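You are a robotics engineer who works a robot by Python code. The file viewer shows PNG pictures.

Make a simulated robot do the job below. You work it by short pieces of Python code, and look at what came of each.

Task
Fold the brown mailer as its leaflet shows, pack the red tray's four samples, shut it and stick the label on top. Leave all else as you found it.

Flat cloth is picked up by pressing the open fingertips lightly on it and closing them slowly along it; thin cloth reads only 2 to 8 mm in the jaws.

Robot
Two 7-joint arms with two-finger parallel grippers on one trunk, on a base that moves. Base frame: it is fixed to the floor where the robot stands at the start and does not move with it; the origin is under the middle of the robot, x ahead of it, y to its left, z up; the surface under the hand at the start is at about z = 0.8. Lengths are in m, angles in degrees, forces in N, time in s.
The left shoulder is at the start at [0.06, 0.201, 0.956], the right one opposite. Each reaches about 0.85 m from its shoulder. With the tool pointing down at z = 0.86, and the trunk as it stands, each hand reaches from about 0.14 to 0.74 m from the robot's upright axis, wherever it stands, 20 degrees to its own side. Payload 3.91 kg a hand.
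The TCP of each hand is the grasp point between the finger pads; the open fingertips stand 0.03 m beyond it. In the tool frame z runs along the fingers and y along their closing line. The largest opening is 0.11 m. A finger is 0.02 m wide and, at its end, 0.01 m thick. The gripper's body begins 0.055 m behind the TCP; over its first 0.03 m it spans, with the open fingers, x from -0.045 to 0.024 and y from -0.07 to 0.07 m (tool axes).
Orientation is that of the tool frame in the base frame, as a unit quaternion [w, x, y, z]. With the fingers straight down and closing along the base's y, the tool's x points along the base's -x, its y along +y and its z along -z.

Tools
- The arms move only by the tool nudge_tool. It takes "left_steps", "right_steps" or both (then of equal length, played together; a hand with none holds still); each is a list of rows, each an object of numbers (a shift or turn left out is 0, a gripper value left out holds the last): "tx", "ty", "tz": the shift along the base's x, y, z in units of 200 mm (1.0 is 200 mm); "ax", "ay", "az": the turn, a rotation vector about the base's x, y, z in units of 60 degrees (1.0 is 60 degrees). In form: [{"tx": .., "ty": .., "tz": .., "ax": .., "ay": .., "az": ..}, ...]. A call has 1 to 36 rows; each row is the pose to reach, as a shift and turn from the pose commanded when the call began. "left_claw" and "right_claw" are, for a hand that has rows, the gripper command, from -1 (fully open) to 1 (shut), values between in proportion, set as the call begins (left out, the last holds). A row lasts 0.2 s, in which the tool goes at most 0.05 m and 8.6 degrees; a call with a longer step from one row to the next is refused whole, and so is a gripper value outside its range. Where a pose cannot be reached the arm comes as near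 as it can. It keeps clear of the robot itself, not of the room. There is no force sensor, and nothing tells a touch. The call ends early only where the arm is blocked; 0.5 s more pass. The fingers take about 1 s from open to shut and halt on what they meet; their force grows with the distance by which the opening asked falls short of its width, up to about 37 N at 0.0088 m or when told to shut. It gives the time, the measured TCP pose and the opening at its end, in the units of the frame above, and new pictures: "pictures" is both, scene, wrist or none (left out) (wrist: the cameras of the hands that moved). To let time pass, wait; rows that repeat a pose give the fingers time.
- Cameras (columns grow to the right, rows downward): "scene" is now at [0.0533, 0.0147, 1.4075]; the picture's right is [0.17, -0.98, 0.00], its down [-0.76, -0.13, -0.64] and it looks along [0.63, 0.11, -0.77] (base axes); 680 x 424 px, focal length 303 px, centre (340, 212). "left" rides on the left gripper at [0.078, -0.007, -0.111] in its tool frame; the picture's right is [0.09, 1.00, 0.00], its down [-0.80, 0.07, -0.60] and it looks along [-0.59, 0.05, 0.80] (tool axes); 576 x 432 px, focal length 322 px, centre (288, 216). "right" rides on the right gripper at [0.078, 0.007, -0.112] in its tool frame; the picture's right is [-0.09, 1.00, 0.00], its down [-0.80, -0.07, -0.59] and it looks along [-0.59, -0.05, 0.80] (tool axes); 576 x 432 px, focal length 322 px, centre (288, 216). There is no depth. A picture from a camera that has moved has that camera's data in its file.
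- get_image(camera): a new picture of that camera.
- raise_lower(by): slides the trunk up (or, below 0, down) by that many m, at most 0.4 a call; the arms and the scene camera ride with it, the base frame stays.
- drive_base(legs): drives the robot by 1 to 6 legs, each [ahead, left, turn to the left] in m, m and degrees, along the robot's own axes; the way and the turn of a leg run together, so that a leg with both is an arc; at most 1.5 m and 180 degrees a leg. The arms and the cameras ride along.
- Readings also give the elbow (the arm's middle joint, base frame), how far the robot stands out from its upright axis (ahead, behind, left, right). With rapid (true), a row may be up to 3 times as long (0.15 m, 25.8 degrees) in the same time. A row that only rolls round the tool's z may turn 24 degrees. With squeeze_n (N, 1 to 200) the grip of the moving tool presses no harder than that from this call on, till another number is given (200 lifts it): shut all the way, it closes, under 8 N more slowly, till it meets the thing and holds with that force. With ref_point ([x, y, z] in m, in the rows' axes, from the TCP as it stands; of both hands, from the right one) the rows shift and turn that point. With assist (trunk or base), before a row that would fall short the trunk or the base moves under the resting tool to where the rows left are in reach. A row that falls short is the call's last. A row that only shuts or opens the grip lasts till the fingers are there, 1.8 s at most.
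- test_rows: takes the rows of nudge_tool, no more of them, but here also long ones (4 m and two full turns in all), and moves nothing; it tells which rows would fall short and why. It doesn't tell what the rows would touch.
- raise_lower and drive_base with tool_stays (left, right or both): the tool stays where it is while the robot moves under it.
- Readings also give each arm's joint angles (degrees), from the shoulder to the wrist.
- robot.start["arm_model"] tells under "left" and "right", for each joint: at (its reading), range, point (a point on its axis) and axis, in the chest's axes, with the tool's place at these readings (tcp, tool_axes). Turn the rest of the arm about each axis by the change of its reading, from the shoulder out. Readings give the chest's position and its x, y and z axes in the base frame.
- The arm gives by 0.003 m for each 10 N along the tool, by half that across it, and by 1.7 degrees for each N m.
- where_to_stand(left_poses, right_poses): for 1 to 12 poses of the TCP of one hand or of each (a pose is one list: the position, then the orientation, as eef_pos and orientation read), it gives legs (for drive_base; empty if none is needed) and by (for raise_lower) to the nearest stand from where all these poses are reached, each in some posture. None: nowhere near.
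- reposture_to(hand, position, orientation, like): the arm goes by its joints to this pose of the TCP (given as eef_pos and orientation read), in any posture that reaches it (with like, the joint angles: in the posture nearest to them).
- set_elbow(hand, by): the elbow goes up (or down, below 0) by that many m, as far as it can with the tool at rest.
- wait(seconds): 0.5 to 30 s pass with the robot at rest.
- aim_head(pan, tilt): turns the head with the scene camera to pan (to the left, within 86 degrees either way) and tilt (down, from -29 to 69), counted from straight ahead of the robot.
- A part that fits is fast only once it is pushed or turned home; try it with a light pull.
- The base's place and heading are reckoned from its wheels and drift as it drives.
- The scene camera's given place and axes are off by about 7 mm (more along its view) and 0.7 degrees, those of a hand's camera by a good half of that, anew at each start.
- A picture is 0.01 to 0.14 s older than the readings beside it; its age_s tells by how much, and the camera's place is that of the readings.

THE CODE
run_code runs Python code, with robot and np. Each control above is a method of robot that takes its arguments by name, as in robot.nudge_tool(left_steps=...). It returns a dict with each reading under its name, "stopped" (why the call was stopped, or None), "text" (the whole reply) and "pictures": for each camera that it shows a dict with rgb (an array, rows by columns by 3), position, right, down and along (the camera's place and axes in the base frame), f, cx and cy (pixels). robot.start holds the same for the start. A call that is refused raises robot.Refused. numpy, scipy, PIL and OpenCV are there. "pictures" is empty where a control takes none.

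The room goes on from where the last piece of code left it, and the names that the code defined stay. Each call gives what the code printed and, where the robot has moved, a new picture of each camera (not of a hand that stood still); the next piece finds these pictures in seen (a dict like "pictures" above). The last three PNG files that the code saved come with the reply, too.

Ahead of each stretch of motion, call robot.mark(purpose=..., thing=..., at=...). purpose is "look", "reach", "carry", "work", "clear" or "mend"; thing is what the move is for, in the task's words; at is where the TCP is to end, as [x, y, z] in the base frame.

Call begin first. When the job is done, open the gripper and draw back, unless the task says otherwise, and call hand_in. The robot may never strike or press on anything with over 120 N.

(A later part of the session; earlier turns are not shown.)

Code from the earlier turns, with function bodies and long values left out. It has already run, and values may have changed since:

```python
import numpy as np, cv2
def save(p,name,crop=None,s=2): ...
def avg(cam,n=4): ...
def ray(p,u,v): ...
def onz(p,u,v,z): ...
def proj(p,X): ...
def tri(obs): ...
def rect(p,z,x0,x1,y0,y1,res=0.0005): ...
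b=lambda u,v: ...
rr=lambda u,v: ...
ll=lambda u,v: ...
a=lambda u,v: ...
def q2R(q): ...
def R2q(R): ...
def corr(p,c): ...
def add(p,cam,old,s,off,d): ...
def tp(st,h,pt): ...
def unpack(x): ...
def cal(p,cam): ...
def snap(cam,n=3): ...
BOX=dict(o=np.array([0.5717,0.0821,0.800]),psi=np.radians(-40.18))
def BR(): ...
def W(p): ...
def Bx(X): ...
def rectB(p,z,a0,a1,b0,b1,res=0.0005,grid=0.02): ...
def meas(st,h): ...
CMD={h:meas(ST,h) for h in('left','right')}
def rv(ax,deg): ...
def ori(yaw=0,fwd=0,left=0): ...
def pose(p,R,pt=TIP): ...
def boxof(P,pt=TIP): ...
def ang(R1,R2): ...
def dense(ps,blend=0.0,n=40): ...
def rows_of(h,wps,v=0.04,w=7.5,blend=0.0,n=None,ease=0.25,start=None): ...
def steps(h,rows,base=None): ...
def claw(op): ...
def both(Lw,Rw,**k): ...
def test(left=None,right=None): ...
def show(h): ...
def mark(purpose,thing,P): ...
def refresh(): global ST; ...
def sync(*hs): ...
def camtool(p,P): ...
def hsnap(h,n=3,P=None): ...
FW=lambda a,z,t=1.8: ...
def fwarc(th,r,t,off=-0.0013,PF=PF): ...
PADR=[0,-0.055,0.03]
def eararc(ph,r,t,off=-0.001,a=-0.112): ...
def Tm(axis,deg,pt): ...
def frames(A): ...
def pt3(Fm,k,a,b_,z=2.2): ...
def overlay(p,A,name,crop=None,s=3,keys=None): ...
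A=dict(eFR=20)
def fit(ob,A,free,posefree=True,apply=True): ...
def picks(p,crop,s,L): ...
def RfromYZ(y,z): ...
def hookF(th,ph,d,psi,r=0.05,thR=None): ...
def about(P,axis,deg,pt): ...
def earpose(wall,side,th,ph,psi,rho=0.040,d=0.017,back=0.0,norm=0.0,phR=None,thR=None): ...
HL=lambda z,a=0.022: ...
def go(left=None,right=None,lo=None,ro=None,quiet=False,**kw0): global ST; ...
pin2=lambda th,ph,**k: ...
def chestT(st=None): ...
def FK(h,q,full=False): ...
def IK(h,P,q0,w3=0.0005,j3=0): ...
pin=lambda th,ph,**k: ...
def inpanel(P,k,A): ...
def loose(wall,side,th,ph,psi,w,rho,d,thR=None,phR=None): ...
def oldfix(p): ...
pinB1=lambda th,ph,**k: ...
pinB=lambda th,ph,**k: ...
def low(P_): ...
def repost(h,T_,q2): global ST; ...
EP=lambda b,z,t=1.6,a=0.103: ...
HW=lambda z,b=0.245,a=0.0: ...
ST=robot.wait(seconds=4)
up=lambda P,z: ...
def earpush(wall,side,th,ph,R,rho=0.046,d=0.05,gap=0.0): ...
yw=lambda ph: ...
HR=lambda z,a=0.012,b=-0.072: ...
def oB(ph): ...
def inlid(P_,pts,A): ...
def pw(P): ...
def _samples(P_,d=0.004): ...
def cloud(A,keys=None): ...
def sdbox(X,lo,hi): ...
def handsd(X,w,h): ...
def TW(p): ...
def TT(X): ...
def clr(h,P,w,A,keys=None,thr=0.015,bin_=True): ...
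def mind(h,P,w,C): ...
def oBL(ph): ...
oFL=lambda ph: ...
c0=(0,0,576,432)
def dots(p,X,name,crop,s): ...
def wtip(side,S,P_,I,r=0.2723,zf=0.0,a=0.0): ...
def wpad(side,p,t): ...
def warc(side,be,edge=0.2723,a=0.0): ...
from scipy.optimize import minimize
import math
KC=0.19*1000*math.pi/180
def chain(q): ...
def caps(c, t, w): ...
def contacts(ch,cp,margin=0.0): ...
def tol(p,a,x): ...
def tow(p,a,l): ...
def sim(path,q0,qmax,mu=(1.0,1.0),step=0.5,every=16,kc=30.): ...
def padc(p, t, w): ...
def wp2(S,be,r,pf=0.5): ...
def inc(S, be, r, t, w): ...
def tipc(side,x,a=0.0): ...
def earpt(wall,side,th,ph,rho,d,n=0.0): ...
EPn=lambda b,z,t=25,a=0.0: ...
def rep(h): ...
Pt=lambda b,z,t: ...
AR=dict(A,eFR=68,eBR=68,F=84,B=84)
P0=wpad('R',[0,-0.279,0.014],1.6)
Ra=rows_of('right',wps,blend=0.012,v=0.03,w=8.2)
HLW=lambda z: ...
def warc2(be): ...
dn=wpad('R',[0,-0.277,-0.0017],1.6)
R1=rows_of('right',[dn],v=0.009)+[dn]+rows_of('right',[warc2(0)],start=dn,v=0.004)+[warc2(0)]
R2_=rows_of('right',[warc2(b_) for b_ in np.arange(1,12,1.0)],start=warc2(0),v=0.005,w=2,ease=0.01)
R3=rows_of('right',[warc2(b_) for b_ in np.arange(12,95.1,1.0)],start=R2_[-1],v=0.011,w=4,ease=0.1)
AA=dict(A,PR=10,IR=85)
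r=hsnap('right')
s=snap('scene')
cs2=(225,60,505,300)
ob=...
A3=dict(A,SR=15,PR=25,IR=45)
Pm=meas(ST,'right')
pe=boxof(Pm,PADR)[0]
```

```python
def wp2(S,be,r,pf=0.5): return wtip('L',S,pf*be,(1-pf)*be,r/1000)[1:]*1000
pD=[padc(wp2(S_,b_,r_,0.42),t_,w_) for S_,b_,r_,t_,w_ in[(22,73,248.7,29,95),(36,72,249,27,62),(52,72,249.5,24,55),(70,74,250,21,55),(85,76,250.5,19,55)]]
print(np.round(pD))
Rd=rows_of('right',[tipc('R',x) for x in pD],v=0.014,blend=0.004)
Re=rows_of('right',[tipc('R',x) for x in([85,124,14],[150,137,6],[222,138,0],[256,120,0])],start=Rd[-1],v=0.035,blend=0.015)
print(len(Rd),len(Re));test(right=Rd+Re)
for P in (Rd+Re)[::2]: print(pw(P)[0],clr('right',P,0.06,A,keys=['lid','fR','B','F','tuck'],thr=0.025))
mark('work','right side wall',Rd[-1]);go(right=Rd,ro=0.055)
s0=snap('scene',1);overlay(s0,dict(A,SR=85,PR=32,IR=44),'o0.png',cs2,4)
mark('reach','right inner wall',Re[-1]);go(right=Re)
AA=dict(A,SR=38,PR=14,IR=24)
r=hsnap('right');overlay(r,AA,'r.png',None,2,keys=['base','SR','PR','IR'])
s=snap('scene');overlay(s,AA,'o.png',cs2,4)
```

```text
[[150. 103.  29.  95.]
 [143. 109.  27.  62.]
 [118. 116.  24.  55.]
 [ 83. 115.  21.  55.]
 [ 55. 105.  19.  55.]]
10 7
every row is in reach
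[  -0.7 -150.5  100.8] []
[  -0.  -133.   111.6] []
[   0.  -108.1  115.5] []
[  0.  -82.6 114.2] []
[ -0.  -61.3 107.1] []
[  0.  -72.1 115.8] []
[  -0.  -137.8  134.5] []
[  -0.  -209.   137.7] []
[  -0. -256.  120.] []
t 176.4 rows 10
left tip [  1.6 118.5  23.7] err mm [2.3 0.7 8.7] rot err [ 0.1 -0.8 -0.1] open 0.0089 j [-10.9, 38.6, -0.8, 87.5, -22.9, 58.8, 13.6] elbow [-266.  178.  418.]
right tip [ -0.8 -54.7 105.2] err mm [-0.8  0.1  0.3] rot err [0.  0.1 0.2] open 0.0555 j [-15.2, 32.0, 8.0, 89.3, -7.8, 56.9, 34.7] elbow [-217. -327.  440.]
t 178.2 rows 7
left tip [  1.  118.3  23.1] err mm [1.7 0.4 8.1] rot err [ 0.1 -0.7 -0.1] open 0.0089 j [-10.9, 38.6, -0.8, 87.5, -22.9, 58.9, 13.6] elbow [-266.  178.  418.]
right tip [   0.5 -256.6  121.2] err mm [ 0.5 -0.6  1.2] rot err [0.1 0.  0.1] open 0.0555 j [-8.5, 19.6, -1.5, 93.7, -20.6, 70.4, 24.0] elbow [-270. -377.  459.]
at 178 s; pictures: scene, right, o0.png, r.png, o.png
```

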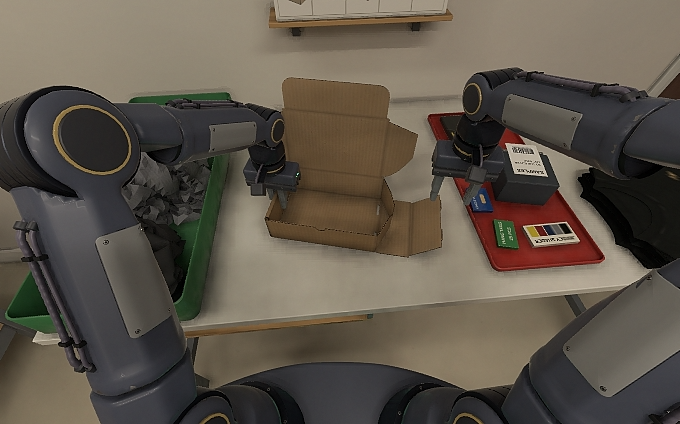

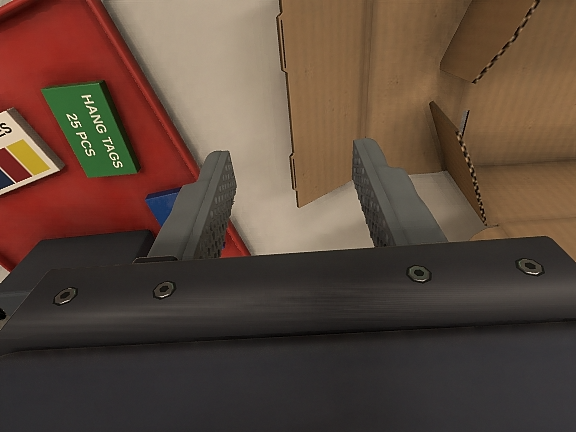

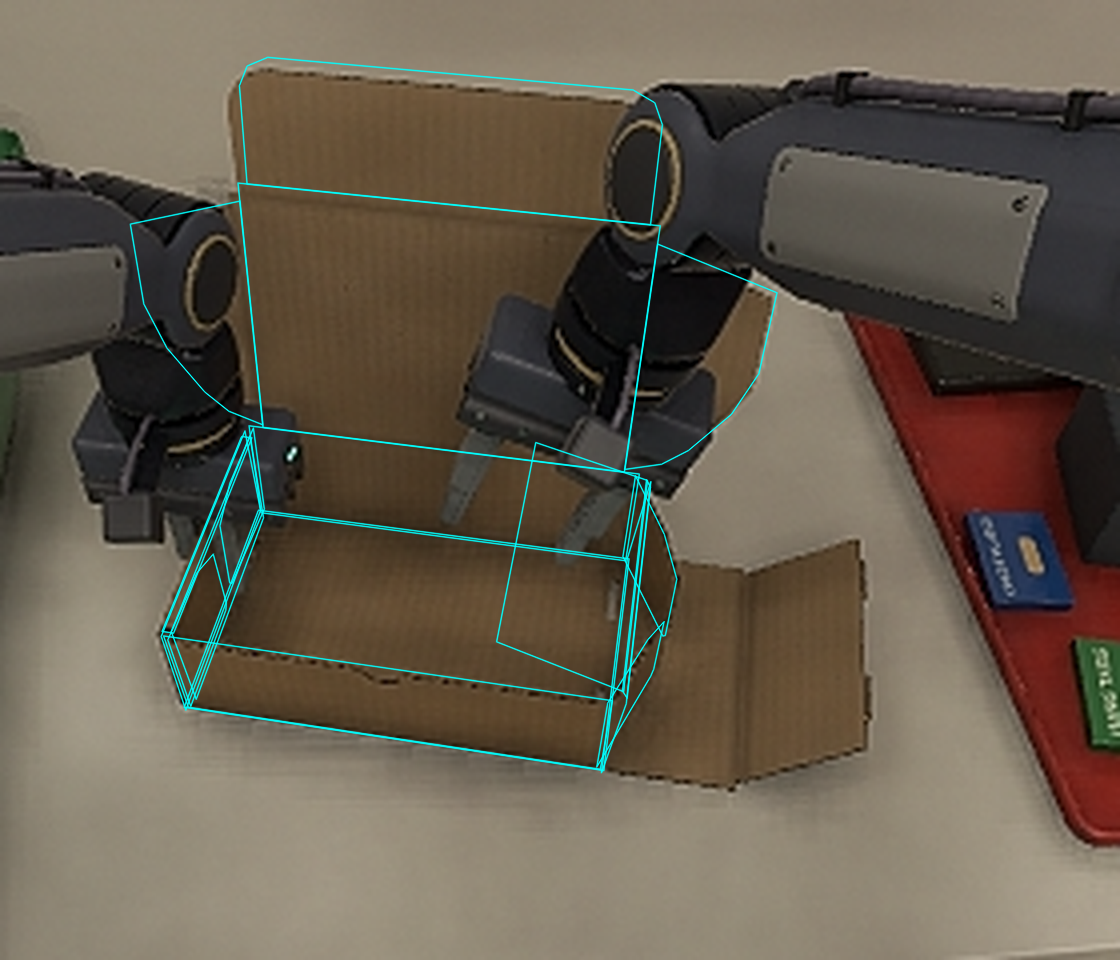

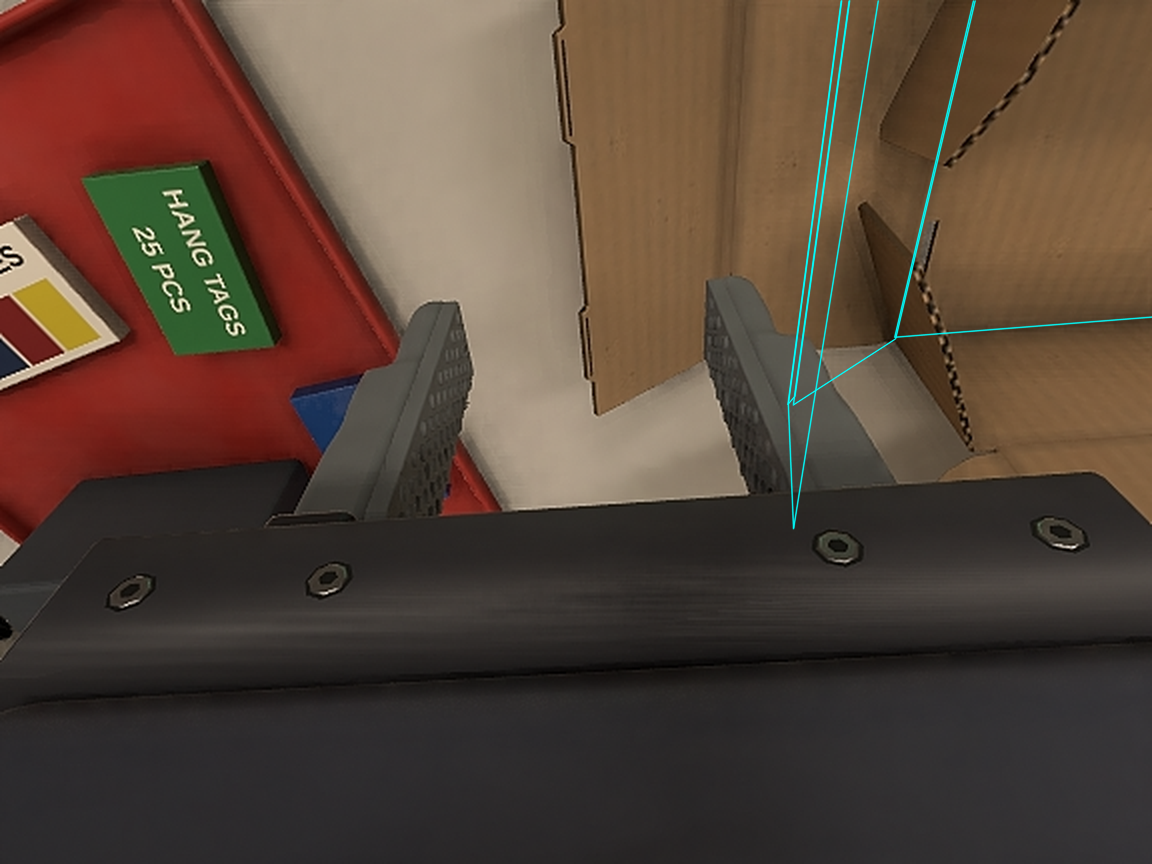

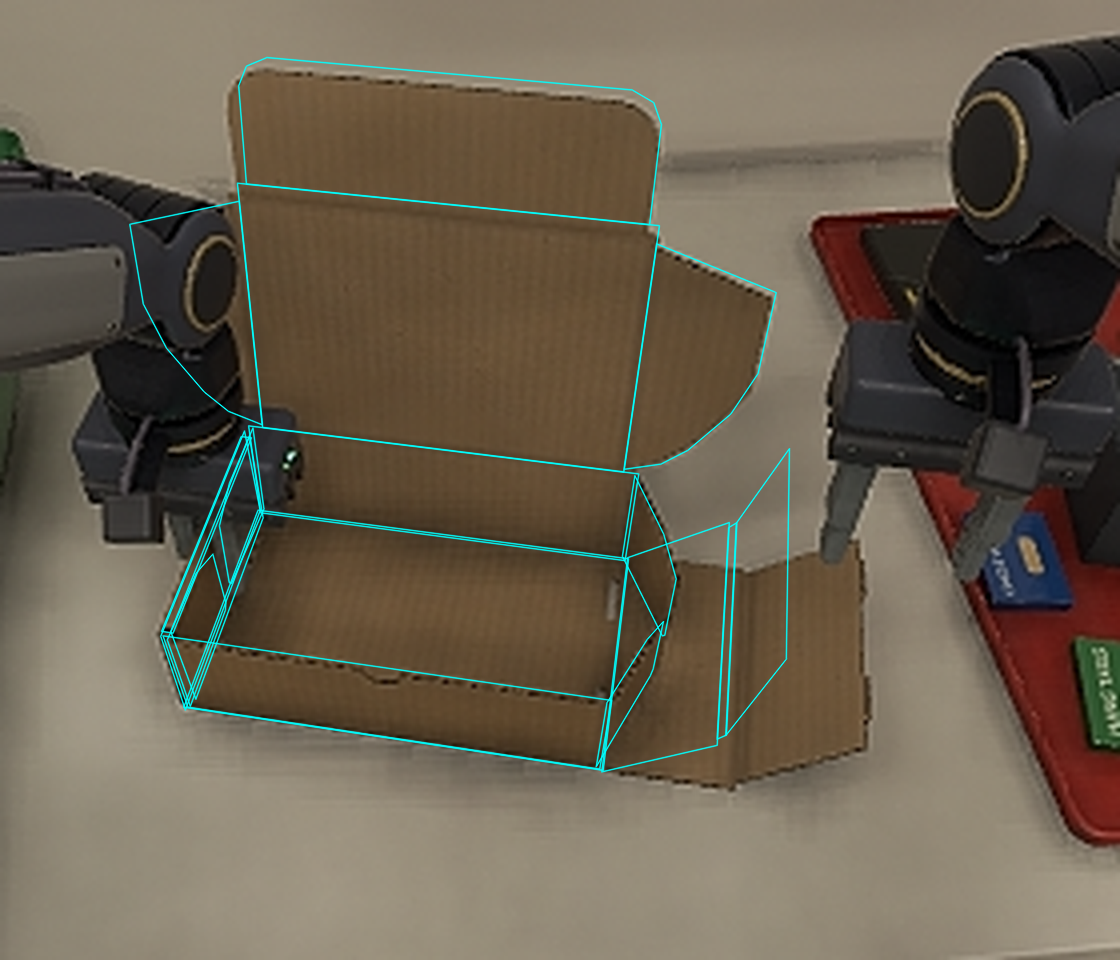

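```python
ob=picks(r,c0,2,[('base',(25.5,-114),(937,222)),('IR',(-55,-276,1.1),(554,34)),('IR',(-28,-276,1.1),(565,141)),('IR',(28,-276,1.1),(580,313)),('IR',(55,-276,1.1),(586,378)),('IR',(72.6,-273,1.1),(598,414)),('eFR',(-133,-194,1.1),(948,164)),('eBR',(133,-194,1.1),(920,268)),('eFR',(-85.5,-194,0),(880,135)),('eBR',(85.5,-194,1.1),(862,205)),('B',(151,-121,1.1),(972,451)),('SR',(80,-123),(897,344))])
ob+=picks(s,cs2,4,[('SR',(-80,-195.5),(733,789)),('base',(41.7,-116.5),(611,600)),('F',(-151,-121,1.1),(608,704)),('base',(-79,-123),(604,771)),('base',(-79,123),(186,710)),('IR',(72.6,-273,1.1),(859,541)),('IR',(-72.6,-273,1.1),(867,747)),('lid',(307,-112),(654,238)),('F',(-151,0,1.1),(384,675))])
A3=dict(A,SR=1,PR=15,IR=20)
fit(ob,A3,['SR','IR','F','B','eFR','eBR','lid']);A.update(A3)
print(wtip('R',A['SR'],A['PR'],A['IR'],0.273)*1000)
for w_ in 'FB': print([(earpt(w_,'R',A[w_],A['e'+w_+'R'],r_,d_)*1000).round(1) for r_,d_ in[(0.003,0.071),(0.054,0.074),(0.0665,0.0497)]])
def sim2(path,q0,qmax,mu=(1.0,0.5),mub=0.5,zl=7.5,step=0.5,every=16,kc=30.):
    q=np.array(list(q0)+[149.],float);qm=np.array(qmax,float);P=np.array(path,float)
    s=np.r_[0,np.cumsum(np.linalg.norm(np.diff(P,axis=0)*[1,1,1,.5],axis=1))];ss=np.arange(0,s[-1],step)
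    Pp=np.stack([np.interp(ss,s,P[:,i]) for i in range(4)],1);old=[];Ne=0
    def earc(q,ch):
        l=tol(ch[0][0],ch[0][1],(q[3],zl));p1=max(1.1-l[1],0) if l[0]>0 else 0
        en=tow(ch[2][0],ch[2][1],(70.2,0));z=en[1]-1.1;p2=0
        if z<71 and en[0]>112 and q[0]<50:
            f=1 if z<58 else max(1-(z-58)/12*0.33,0.67) if z<70 else 0.67*(71-z)
            p2=max(121+(q[3]-121)*f-(en[0]-1.1),0)
        return p1,p2,l[0]
    for n,x in enumerate(Pp):
        cp=caps(x[:2],x[2],x[3]);rest=np.maximum(0.7*qm[:3]-9,0);rest[0]=max(0.645*qm[0]-17,0);qm0=np.maximum(qm,[26.4,13,13]);qp=q.copy();l0=earc(q,chain(q))[2]
        def E(q):
            e=0
            for i in range(3):
                if q[i]<=qm0[i]: e+=.5*(q[i]-rest[i])**2
                else: e+=.5*(qm0[i]-rest[i])**2+(qm0[i]-rest[i])*(q[i]-qm0[i])+.16*(q[i]-qm0[i])**2
                e+=0.05*(q[i]-qp[i])**2+5*max(q[i]-135,0)**2
            e+=20*max(q[0]-91,0)**2
            e*=KC*math.pi/180;e+=.5*.03*(q[3]-149)**2+.005*(q[3]-qp[3])**2
            ch=chain(q);p1,p2,l1=earc(q,ch);e+=.5*kc*(p1*p1+p2*p2)+mub*Ne*math.sqrt((l1-l0)**2+0.0004)
            for z in(ch[1][0][1],ch[2][0][1]): e+=.5*kc*max(1.1-z,0)**2
            for c in contacts(ch,cp): e+=.5*kc*c[3]**2
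            for i,j,la,lb,tt,fN in old:
                A_=tow(ch[i][0],ch[i][1],la);B_=tow(cp[j][0],cp[j][1],lb);d=(A_[0]-B_[0])*tt[0]+(A_[1]-B_[1])*tt[1]
                e+=fN*math.sqrt(d*d+0.0004)
            return e
        q=minimize(E,q,method='BFGS',options=dict(maxiter=40,gtol=1e-3)).x;qm=np.maximum(qm,q[:3]);ch=chain(q);old=[];info=[];Ne=kc*earc(q,ch)[0]
        for i,j,k,pen,nn,pt in contacts(ch,cp):
            la=tol(ch[i][0],ch[i][1],pt);old.append((i,j,la,tol(cp[j][0],cp[j][1],pt),(-nn[1],nn[0]),mu[j%2]*kc*pen))
            info.append('%s%s-%s r%.0f h%.0f %.1fN'%('oi'[j//2],'pb'[j%2],'S.I'[i],la[0],tol(cp[j][0],cp[j][1],pt)[0]+cp[j][3],kc*pen))
        if n%every==0 or n==len(Pp)-1: print(x.round(0),q.round(0),'end',np.round(tow(ch[2][0],ch[2][1],(71,0))),'Ne %.1f'%Ne,info)
def cradle(S,be,t,w=55,gap=0.3,pf=0.47):
    # hand so that the inner pad edge lies on the inner wall and the outer pad touches the side wall / its top corner
    Fm=frames({'SL':S,'PL':pf*be,'IL':(1-pf)*be});tr=math.radians(t);y=np.array([math.cos(tr),-math.sin(tr)]);u=np.array([math.sin(tr),math.cos(tr)])
    pt=lambda k,r:(Fm[k]@np.array([0,r/1000,0,1]))[1:3]*1000
    best=None
    for r_ in np.arange(20,70,0.1):
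        ie=pt('IL',202+r_);oe=ie+w*y
        pts=np.array([pt('SL',x) for x in np.arange(123,195.6,0.5)]+[pt('IL',202)]);m=(pts-oe)@u>=0
        if m.any() and ((pts-oe)@y)[m].max()<=-gap: best=(r_,ie+w/2*y,((pts[-2]-oe)@u))
    return best
for S_,b_,t_ in[(11,136,40),(12,138,42),(17,137,42),(22,133,40),(27,125,40),(35,114,40),(45,106,37),(58,102,33),(72,102,25),(84,108,14),(89,120,5)]:
    print(S_,b_,t_,cradle(S_,b_,t_),(wtip('L',S_,.47*b_,.53*b_,0.273,0.0011)[1:]*1000).round())
```

```text
shift a,b mm, turn [ 1.34 -0.76  0.36] {'SR': np.float64(0.5), 'IR': np.float64(24.3), 'F': np.float64(86.8), 'B': np.float64(84.3), 'eFR': np.float64(68.1), 'eBR': np.float64(65.4), 'lid': np.float64(2.0)} res [ 2.9 -1.1  0.   0.8 -0.3  0.2  0.5 -0.2  0.7  0.1 -0.6 -0.4 -0.  -0.4 -1.4 -0.4  0.2 -0.   1.6  0.2 -0.1  0.3 -2.4 -0.5  0.6 -0.6  0.6 -0.1  1.3 -0.2  0.3
 -1.  -0.1 -0.9  0.1  0.1  0.3  0.2  0.9  0.1 -0.1 -0.9]
[   0.     -257.0117   48.1331]
[array([ -13.4, -146.3,    7.8]), array([ -13.5, -147.4,   58.9]), array([ -36.7, -138.3,   70.1])]
[array([  15.1, -149.4,   10.5]), array([  17.5, -150.7,   61.5]), array([  40.7, -140.5,   71.8])]
11 136 40 (np.float64(55.1000000000005), array([171.3136,  34.4653]), np.float64(-0.9638828091011619)) [136.  60.]
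12 138 42 (np.float64(51.50000000000045), array([171.7795,  30.8049]), np.float64(3.2922148343195823)) [134.  58.]
17 137 42 (np.float64(51.80000000000045), array([167.6664,  34.0189]), np.float64(7.226949754239049)) [129.  60.]
22 133 40 (np.float64(51.50000000000045), array([165.6989,  39.8143]), np.float64(6.394066117833122)) [126.  65.]
27 125 40 (np.float64(50.700000000000436), array([164.8969,  47.5932]), np.float64(3.760125239542539)) [125.  74.]
35 114 40 (np.float64(50.000000000000426), array([161.324 ,  58.2004]), np.float64(1.3692668286319754)) [122.  86.]
45 106 37 (np.float64(49.60000000000042), array([152.8337,  67.301 ]), np.float64(0.8165191323917066)) [112.  93.]
58 102 33 (np.float64(49.60000000000042), array([136.465 ,  71.8538]), np.float64(5.835444376825706)) [93. 93.]
72 102 25 (np.float64(49.200000000000415), array([118.2676,  70.2989]), np.float64(11.378118461759403)) [72. 83.]
84 108 14 (np.float64(50.20000000000043), array([103.3528,  61.8042]), np.float64(17.799592269001643)) [57. 63.]
89 120 5 (np.float64(54.800000000000495), array([97.8478, 49.2777]), np.float64(26.597939768707693)) [57. 43.]
at 178 s; pictures: none, as the robot has not moved
```

```python
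def mk(states,w=55):
    out=[]
    for S_,b_,t_ in states:
        r_,c,h=cradle(S_,b_,t_,w);out.append([c[0],c[1],t_,w])
    return out
cr_states=[(12,140,45),(17,139,47),(22,135,47),(27,127,47),(36,116,47),(47,108,43),(59,104,37),(72,103,27),(83,108,15),(88,118,6)]
for st in cr_states: print(st,np.round(cradle(*st)[0]),np.round(cradle(*st)[1]),np.round(cradle(*st)[2]))
pE=[[301,31,-6,55],[289,42,-5,55],[262,50,0,55]]+[inc(S_,b_,r_,t_,55) for S_,b_,r_,t_ in[(3,88,44,8),(7,108,45,22),(10,126,48,36)]]+mk(cr_states)+[[97.5,42,2,55]]
print(np.round(pE))
sim2(pE,[0.5,18,21],[13,38,42],mu=(1.0,0.5),mub=0.45,every=24)
```

```text
(12, 140, 45) 52.0 [169.  29.] 8.0
(17, 139, 47) 53.0 [164.  31.] 14.0
(22, 135, 47) 53.0 [161.  37.] 16.0
(27, 127, 47) 52.0 [160.  44.] 13.0
(36, 116, 47) 51.0 [156.  55.] 11.0
(47, 108, 43) 51.0 [146.  64.] 11.0
(59, 104, 37) 50.0 [133.  68.] 12.0
(72, 103, 27) 49.0 [118.  69.] 14.0
(83, 108, 15) 50.0 [104.  62.] 18.0
(88, 118, 6) 54.0 [99. 52.] 24.0
[[301.  31.  -6.  55.]
 [289.  42.  -5.  55.]
 [262.  50.   0.  55.]
 [237.  44.   8.  55.]
 [213.  42.  22.  55.]
 [189.  34.  36.  55.]
 [169.  29.  45.  55.]
 [164.  31.  47.  55.]
 [161.  37.  47.  55.]
 [160.  44.  47.  55.]
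 [156.  55.  47.  55.]
 [146.  64.  43.  55.]
 [133.  68.  37.  55.]
 [118.  69.  27.  55.]
 [104.  62.  15.  55.]
 [ 99.  52.   6.  55.]
 [ 98.  42.   2.  55.]]
[301.  31.  -6.  55.] [  0.  18.  20. 149.] end [258.  47.] Ne 0.0 []
[292.  39.  -5.  55.] [ -0.  20.  23. 149.] end [253.  53.] Ne 0.0 ['ib-I r71 h16 0.5N']
[282.  44.  -4.  55.] [ -0.  26.  29. 149.] end [242.  62.] Ne 0.0 ['ib-I r71 h20 0.9N']
[270.  48.  -2.  55.] [  3.  29.  32. 149.] end [232.  72.] Ne 0.0 ['ib-I r71 h25 0.8N']
[259.  49.   1.  55.] [  8.  31.  34. 149.] end [221.  83.] Ne 0.0 ['ib-I r71 h32 0.8N']
[248.  47.   4.  55.] [ 12.  32.  35. 149.] end [213.  90.] Ne 0.0 ['ib-I r70 h39 0.7N']
[237.  44.   8.  55.] [ 12.  38.  39. 148.] end [200.  92.] Ne 0.1 ['ib-I r33 h4 1.9N']
[226.  43.  14.  55.] [ 12.  49.  40. 147.] end [183.  92.] Ne 4.4 ['ib-I r33 h3 1.9N']
[216.  42.  20.  55.] [ 13.  57.  43. 147.] end [168.  88.] Ne 3.6 ['ib-I r36 h2 2.0N']
[206.  40.  26.  55.] [ 13.  62.  49. 147.] end [156.  82.] Ne 2.7 ['ib-I r39 h1 2.0N']
[196.  37.  32.  55.] [ 13.  66.  54. 147.] end [147.  76.] Ne 1.8 ['ib-I r42 h0 2.0N']
[186.  34.  37.  55.] [ 13.  69.  58. 146.] end [140.  69.] Ne 0.0 ['ib-I r46 h0 2.2N']
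[175.  30.  42.  55.] [ 18.  76.  60. 127.] end [127.  61.] Ne 0.0 ['ip-I r41 h0 2.8N']
[165.  31.  47.  55.] [ 21.  78.  61. 123.] end [123.  58.] Ne 0.0 ['ip-I r47 h0 2.3N']
[160.  41.  47.  55.] [ 25.  73.  57. 125.] end [124.  69.] Ne 0.0 ['op-S r73 h14 0.0N', 'ob-S r73 h14 0.0N', 'ip-I r52 h0 2.1N']
[157.  52.  47.  55.] [ 33.  65.  53. 131.] end [120.  81.] Ne 3.3 ['op-S r73 h12 1.1N', 'ob-S r73 h12 1.1N', 'ip-I r51 h0 1.3N']
[150.  61.  44.  55.] [ 43.  61.  49. 128.] end [111.  89.] Ne 1.7 ['op-S r73 h11 0.9N', 'ob-S r73 h11 0.9N', 'ip-I r51 h0 1.0N']
[140.  66.  40.  55.] [ 52.  59.  47. 127.] end [99. 91.] Ne 1.2 ['op-S r61 h0 2.5N', 'ip-I r50 h0 0.9N']
[130.  68.  35.  55.] [ 61.  58.  45. 125.] end [86. 89.] Ne 1.0 ['op-S r60 h0 2.0N', 'ip-I r50 h0 0.8N']
[120.  69.  28.  55.] [ 70.  57.  45. 124.] end [73. 83.] Ne 0.8 ['op-S r59 h0 2.7N', 'ip-I r49 h0 0.8N']
[111.  65.  21.  55.] [ 77.  60.  46. 123.] end [64. 73.] Ne 0.8 ['op-S r56 h0 1.4N', 'ip-I r50 h0 0.8N']
[103.  60.  13.  55.] [ 83.  62.  48. 123.] end [57. 61.] Ne 0.8 ['op-S r54 h0 1.3N', 'ip-I r51 h0 0.9N']
[99. 52.  6. 55.] [ 88.  66.  51. 122.] end [56. 47.] Ne 0.8 ['op-S r48 h0 1.4N', 'ip-I r54 h0 1.1N']
[98. 42.  2. 55.] [ 89.  71.  55. 122.] end [60. 35.] Ne 0.8 ['op-S r41 h0 1.6N', 'ob-S r45 h5 0.0N', 'ip-I r59 h0 1.2N']
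at 178 s; pictures: none, as the robot has not moved
```

```python
pE=[[301,31,-6,55],[288,42,-5,55],[262,54,0,55]]+[inc(S_,b_,r_,t_,55) for S_,b_,r_,t_ in[(4,86,48,8),(8,107,48,22),(10,126,49,36)]]+mk([(12,138,45),(17,137,47),(22,133,47),(27,126,47),(36,116,47),(47,108,43),(59,104,37),(72,103,27),(83,108,15),(88,118,6)])+[[97.5,42,2,55]]
print(np.round(pE))
for mu,mub,off in[((1,1),0.6,(2,2)),((0.8,0.3),0.5,(-2,2)),((1,1),0.5,(2,-2))]:
    print(mu,mub,off);sim2(np.array(pE)+[off[0],off[1],0,0],[0.5,18,21],[13,38,42],mu=mu,mub=mub,every=30,step=0.6)
```

```text
[[301.  31.  -6.  55.]
 [288.  42.  -5.  55.]
 [262.  54.   0.  55.]
 [237.  49.   8.  55.]
 [211.  46.  22.  55.]
 [189.  35.  36.  55.]
 [171.  30.  45.  55.]
 [165.  33.  47.  55.]
 [162.  38.  47.  55.]
 [161.  45.  47.  55.]
 [156.  55.  47.  55.]
 [146.  64.  43.  55.]
 [133.  68.  37.  55.]
 [118.  69.  27.  55.]
 [104.  62.  15.  55.]
 [ 99.  52.   6.  55.]
 [ 98.  42.   2.  55.]]
(1, 1) 0.6 (2, 2)
[303.  33.  -6.  55.] [  0.  18.  20. 149.] end [258.  47.] Ne 0.0 []
[289.  44.  -5.  55.] [ -0.  18.  29. 149.] end [250.  55.] Ne 0.0 ['ib-I r71 h13 7.6N']
[273.  52.  -2.  55.] [ -0.  29.  33. 149.] end [234.  67.] Ne 0.0 ['ib-I r71 h16 1.1N']
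[257.  55.   2.  55.] [ -0.  36.  39. 149.] end [219.  74.] Ne 0.0 ['ib-I r70 h17 1.2N']
[240.  52.   8.  55.] [  3.  43.  42. 149.] end [203.  81.] Ne 0.0 ['ib-I r51 h5 1.4N']
[224.  50.  16.  55.] [  6.  50.  46. 149.] end [184.  84.] Ne 0.0 ['ib-I r49 h3 1.6N']
[209.  46.  25.  55.] [ 10.  56.  50. 149.] end [165.  83.] Ne 0.0 ['ib-I r47 h1 1.7N']
[195.  39.  34.  55.] [ 12.  66.  52. 148.] end [149.  77.] Ne 4.1 ['ib-I r46 h0 1.7N']
[179.  34.  42.  55.] [ 14.  71.  58. 140.] end [137.  67.] Ne 0.0 ['ip-I r45 h0 2.5N']
[165.  38.  47.  55.] [ 26.  72.  58. 123.] end [123.  68.] Ne 0.0 ['ip-I r45 h0 2.5N']
[159.  55.  47.  55.] [ 34.  63.  53. 131.] end [122.  85.] Ne 10.0 ['op-S r73 h9 1.5N', 'ob-S r73 h9 1.5N', 'ip-I r51 h0 1.3N']
[147.  67.  42.  55.] [ 48.  58.  47. 127.] end [107.  94.] Ne 1.8 ['op-S r65 h0 0.6N', 'op-S r72 h8 0.3N', 'ob-S r70 h5 0.4N', 'ob-S r72 h8 0.3N', 'ip-I r50 h0 0.9N']
[131.  70.  35.  55.] [ 61.  56.  45. 125.] end [88. 92.] Ne 1.1 ['op-S r63 h0 1.8N', 'ip-I r49 h0 0.8N']
[117.  69.  24.  55.] [ 72.  57.  45. 124.] end [70. 82.] Ne 0.8 ['op-S r60 h0 1.0N', 'ip-I r49 h0 0.8N']
[105.  62.  13.  55.] [ 82.  61.  48. 123.] end [59. 64.] Ne 0.8 ['op-S r56 h0 1.0N', 'ip-I r51 h0 1.0N']
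[100.  48.   4.  55.] [ 86.  68.  55. 122.] end [60. 42.] Ne 0.8 ['op-S r73 h27 0.4N', 'ob-S r73 h27 0.4N', 'ip-I r56 h0 1.3N']
[100.  44.   2.  55.] [ 87.  70.  56. 122.] end [62. 37.] Ne 0.8 ['op-S r73 h30 0.4N', 'ob-S r73 h30 0.4N', 'ip-I r58 h0 1.3N']
(0.8, 0.3) 0.5 (-2, 2)
[299.  33.  -6.  55.] [  0.  18.  20. 149.] end [258.  47.] Ne 0.0 []
[285.  44.  -5.  55.] [  2.  23.  26. 149.] end [246.  62.] Ne 0.0 ['ib-I r71 h20 0.5N']
[269.  52.  -2.  55.] [  7.  28.  30. 149.] end [230.  79.] Ne 0.0 ['ib-I r71 h27 0.6N']
[253.  55.   2.  55.] [ 12.  31.  33. 149.] end [216.  89.] Ne 0.2 ['ib-I r70 h32 0.7N']
[236.  52.   8.  55.] [ 12.  39.  39. 149.] end [198.  92.] Ne 0.9 ['ib-I r40 h4 1.6N']
[220.  50.  16.  55.] [ 12.  53.  42. 148.] end [176.  90.] Ne 2.7 ['ib-I r41 h2 1.7N']
[205.  46.  25.  55.] [ 12.  60.  50. 148.] end [159.  83.] Ne 1.7 ['ib-I r45 h1 1.7N']
[191.  39.  34.  55.] [ 12.  66.  56. 148.] end [146.  74.] Ne 0.8 ['ib-I r48 h0 1.8N']
[175.  34.  42.  55.] [ 15.  72.  60. 135.] end [133.  65.] Ne 0.0 ['ip-I r46 h0 2.6N']
[161.  38.  47.  55.] [ 22.  73.  60. 126.] end [125.  65.] Ne 0.0 ['op-S r73 h15 0.4N', 'ob-S r73 h15 0.4N', 'ip-I r53 h0 2.2N']
[155.  55.  47.  55.] [ 36.  63.  53. 130.] end [118.  83.] Ne 3.5 ['op-S r73 h12 1.1N', 'ob-S r73 h12 1.1N', 'ip-I r51 h0 1.3N']
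[143.  67.  42.  55.] [ 50.  57.  47. 127.] end [103.  93.] Ne 1.4 ['op-S r62 h0 2.2N', 'ip-I r50 h0 0.9N']
[127.  70.  35.  55.] [ 64.  55.  45. 125.] end [83. 91.] Ne 0.9 ['op-S r61 h0 2.2N', 'ip-I r49 h0 0.8N']
[113.  69.  24.  55.] [ 76.  56.  44. 123.] end [65. 81.] Ne 0.8 ['op-S r59 h0 1.5N', 'ip-I r49 h0 0.7N']
[101.  62.  13.  55.] [ 86.  59.  47. 122.] end [53. 63.] Ne 0.8 ['op-S r55 h0 1.5N', 'ip-I r50 h0 0.9N']
[96. 48.  4. 55.] [ 91.  66.  53. 122.] end [55. 41.] Ne 0.8 ['op-S r46 h0 1.7N', 'ip-I r54 h0 1.2N']
[96. 44.  2. 55.] [ 91.  68.  55. 122.] end [56. 36.] Ne 0.8 ['op-S r43 h0 2.8N', 'ip-I r56 h0 1.2N']
(1, 1) 0.5 (2, -2)
[303.  29.  -6.  55.] [  0.  18.  20. 149.] end [258.  47.] Ne 0.0 []
[289.  40.  -5.  55.] [ -0.  18.  29. 149.] end [250.  55.] Ne 0.0 ['ib-I r71 h17 7.4N']
[273.  48.  -2.  55.] [  0.  30.  33. 149.] end [234.  67.] Ne 0.0 ['ib-I r71 h20 1.0N']
[257.  51.   2.  55.] [ -0.  36.  39. 149.] end [219.  73.] Ne 0.0 ['ib-I r70 h20 1.2N']
[240.  48.   8.  55.] [  3.  43.  41. 149.] end [203.  81.] Ne 0.0 ['ib-I r48 h5 1.5N']
[224.  46.  16.  55.] [  6.  51.  46. 149.] end [182.  83.] Ne 0.0 ['ib-I r45 h3 1.7N']
[209.  42.  25.  55.] [ 10.  58.  51. 149.] end [162.  82.] Ne 0.0 ['ib-I r43 h1 1.9N']
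[195.  35.  34.  55.] [ 12.  69.  53. 148.] end [146.  74.] Ne 4.0 ['ib-I r42 h0 1.9N']
[179.  30.  42.  55.] [ 17.  75.  59. 131.] end [130.  63.] Ne 0.0 ['ip-I r39 h0 3.0N']
[165.  34.  47.  55.] [ 23.  76.  59. 122.] end [123.  63.] Ne 0.0 ['ip-I r46 h0 2.3N']
[159.  51.  47.  55.] [ 31.  66.  53. 132.] end [122.  80.] Ne 5.9 ['op-S r73 h11 1.2N', 'ob-S r73 h11 1.2N', 'ip-I r51 h0 1.3N']
[147.  63.  42.  55.] [ 46.  62.  48. 128.] end [108.  89.] Ne 1.7 ['op-S r73 h11 0.6N', 'ob-S r73 h11 0.6N', 'ip-I r51 h0 0.9N']
[131.  66.  35.  55.] [ 59.  60.  46. 126.] end [88. 86.] Ne 1.1 ['op-S r59 h0 1.8N', 'ip-I r50 h0 0.9N']
[117.  65.  24.  55.] [ 71.  61.  46. 124.] end [71. 76.] Ne 0.8 ['op-S r56 h0 1.1N', 'ip-I r50 h0 0.8N']
[105.  58.  13.  55.] [ 81.  65.  49. 123.] end [60. 59.] Ne 0.8 ['op-S r52 h0 1.2N', 'ip-I r52 h0 1.0N']
[100.  44.   4.  55.] [ 86.  71.  55. 122.] end [62. 38.] Ne 0.8 ['op-S r73 h31 0.4N', 'ob-S r73 h31 0.4N', 'ip-I r58 h0 1.2N']
[100.  40.   2.  55.] [ 87.  73.  56. 122.] end [64. 34.] Ne 0.8 ['op-S r73 h34 0.4N', 'ob-S r73 h34 0.4N', 'ip-I r60 h0 1.3N']
at 178 s; pictures: none, as the robot has not moved
```

```python
pE[1]=[287,46,-5,55];pE[2]=[262,55,0,55]
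Rin=rows_of('right',[tipc('R',x) for x in([296,95,-3],[304,50,-6],[303,30,-6])],v=0.028,blend=0.012)
Rf=rows_of('right',[tipc('R',x) for x in pE[1:12]],start=Rin[-1],v=0.014,w=7,blend=0.002,ease=0.15)
print(len(Rin),len(Rf));test(right=Rin+Rf)
DISP=TW(np.array([[a,b,z] for a in np.arange(0.0,0.2,0.01) for b in np.arange(-0.53,-0.395,0.01) for z in(0.05,0.11)]))
TRAY=TW([[a,b,0.026] for a in np.arange(-0.155,0.42,0.005) for b in(-0.315,-0.34,-0.36)])
for P in (Rin+Rf)[::2]: print(pw(P)[0],round(mind('right',P,0.055,DISP),3),round(mind('right',P,0.055,TRAY),3),low(P),clr('right',P,0.055,A,keys=['lid','fR','B','F','tuck'],thr=0.025))
q=ST['right_joint angles']
for P in (Rin+Rf)[::4]:
    q,e=IK('right',P,q,j3=5);print(np.round(q),round(e,4))
```

```text
5 15
every row is in reach
[  -1.9 -269.8  111.1] 0.126 0.097 (np.float64(0.195), np.float64(0.245)) []
[   0.  -300.1   72. ] 0.087 0.051 (np.float64(0.151), np.float64(0.204)) []
[   0. -303.   30.] 0.07 0.015 (np.float64(0.107), np.float64(0.161)) []
[  -0. -290.   43.] 0.082 0.032 (np.float64(0.121), np.float64(0.174)) []
[  -0.  -263.2   54.5] 0.1 0.058 (np.float64(0.139), np.float64(0.188)) []
[  -0.  -232.6   48.7] 0.11 0.082 (np.float64(0.119), np.float64(0.179)) []
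[   0.  -207.8   44.4] 0.104 0.075 (np.float64(0.091), np.float64(0.163)) []
[   0.  -185.1   34.1] 0.093 0.057 (np.float64(0.055), np.float64(0.135)) []
[  -0.  -161.9   40. ] 0.104 0.061 (np.float64(0.043), np.float64(0.126)) []
[  -0.  -150.7   59.9] 0.117 0.087 (np.float64(0.067), np.float64(0.149)) []
[ -2.  20.   5.  94. -24.  70.  25.] 0.0
[  4.  26.   5. 101. -33.  59.  29.] 0.0
[  1.  25.   5.  99. -26.  61.  27.] 0.0
[  8.  25.   5. 101.   2.  50.   4.] 0.0
[ 15.  31.   5. 103.  33.  49. -25.] 0.0
at 178 s; pictures: scene
```

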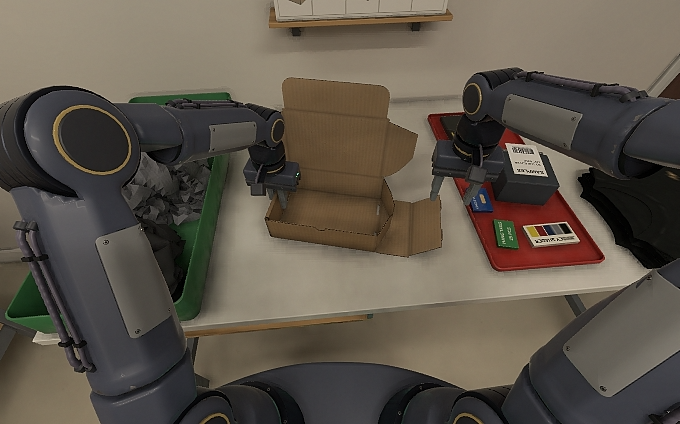

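```python
Rf=rows_of('right',[tipc('R',x) for x in pE[1:8]],start=Rin[-1],v=0.013,w=6,blend=0.002,ease=0.2)
mark('mend','right side wall',Rf[-1]);go(right=Rin+Rf)
AA=dict(A,SR=20,PR=74,IR=60,eFR=86,eBR=86)
r=hsnap('right');overlay(r,AA,'r.png',None,2,keys=['base','SR','PR','IR','eFR','eBR'])
s=snap('scene');overlay(s,AA,'o.png',(330,140,470,280),8);save(s,'o0.png',(330,140,470,280),8)
```

```text
t 182.6 rows 19
left tip [  0.8 120.9  22.8] err mm [2.1 2.3 7.8] rot err [ 0.4 -1.1 -0.1] open 0.009 j [-10.8, 38.6, -0.9, 87.9, -23.1, 58.2, 13.7] elbow [-265.  183.  419.]
right tip [  -0.  -168.2   33.2] err mm [-0.  -3.1  0.5] rot err [ 0.1  0.1 -0.3] open 0.056 j [28.2, 32.8, 21.3, 103.7, 22.9, 45.4, -18.6] elbow [-211. -453.  394.]
at 183 s; pictures: scene, right, r.png, o.png, o0.png
```

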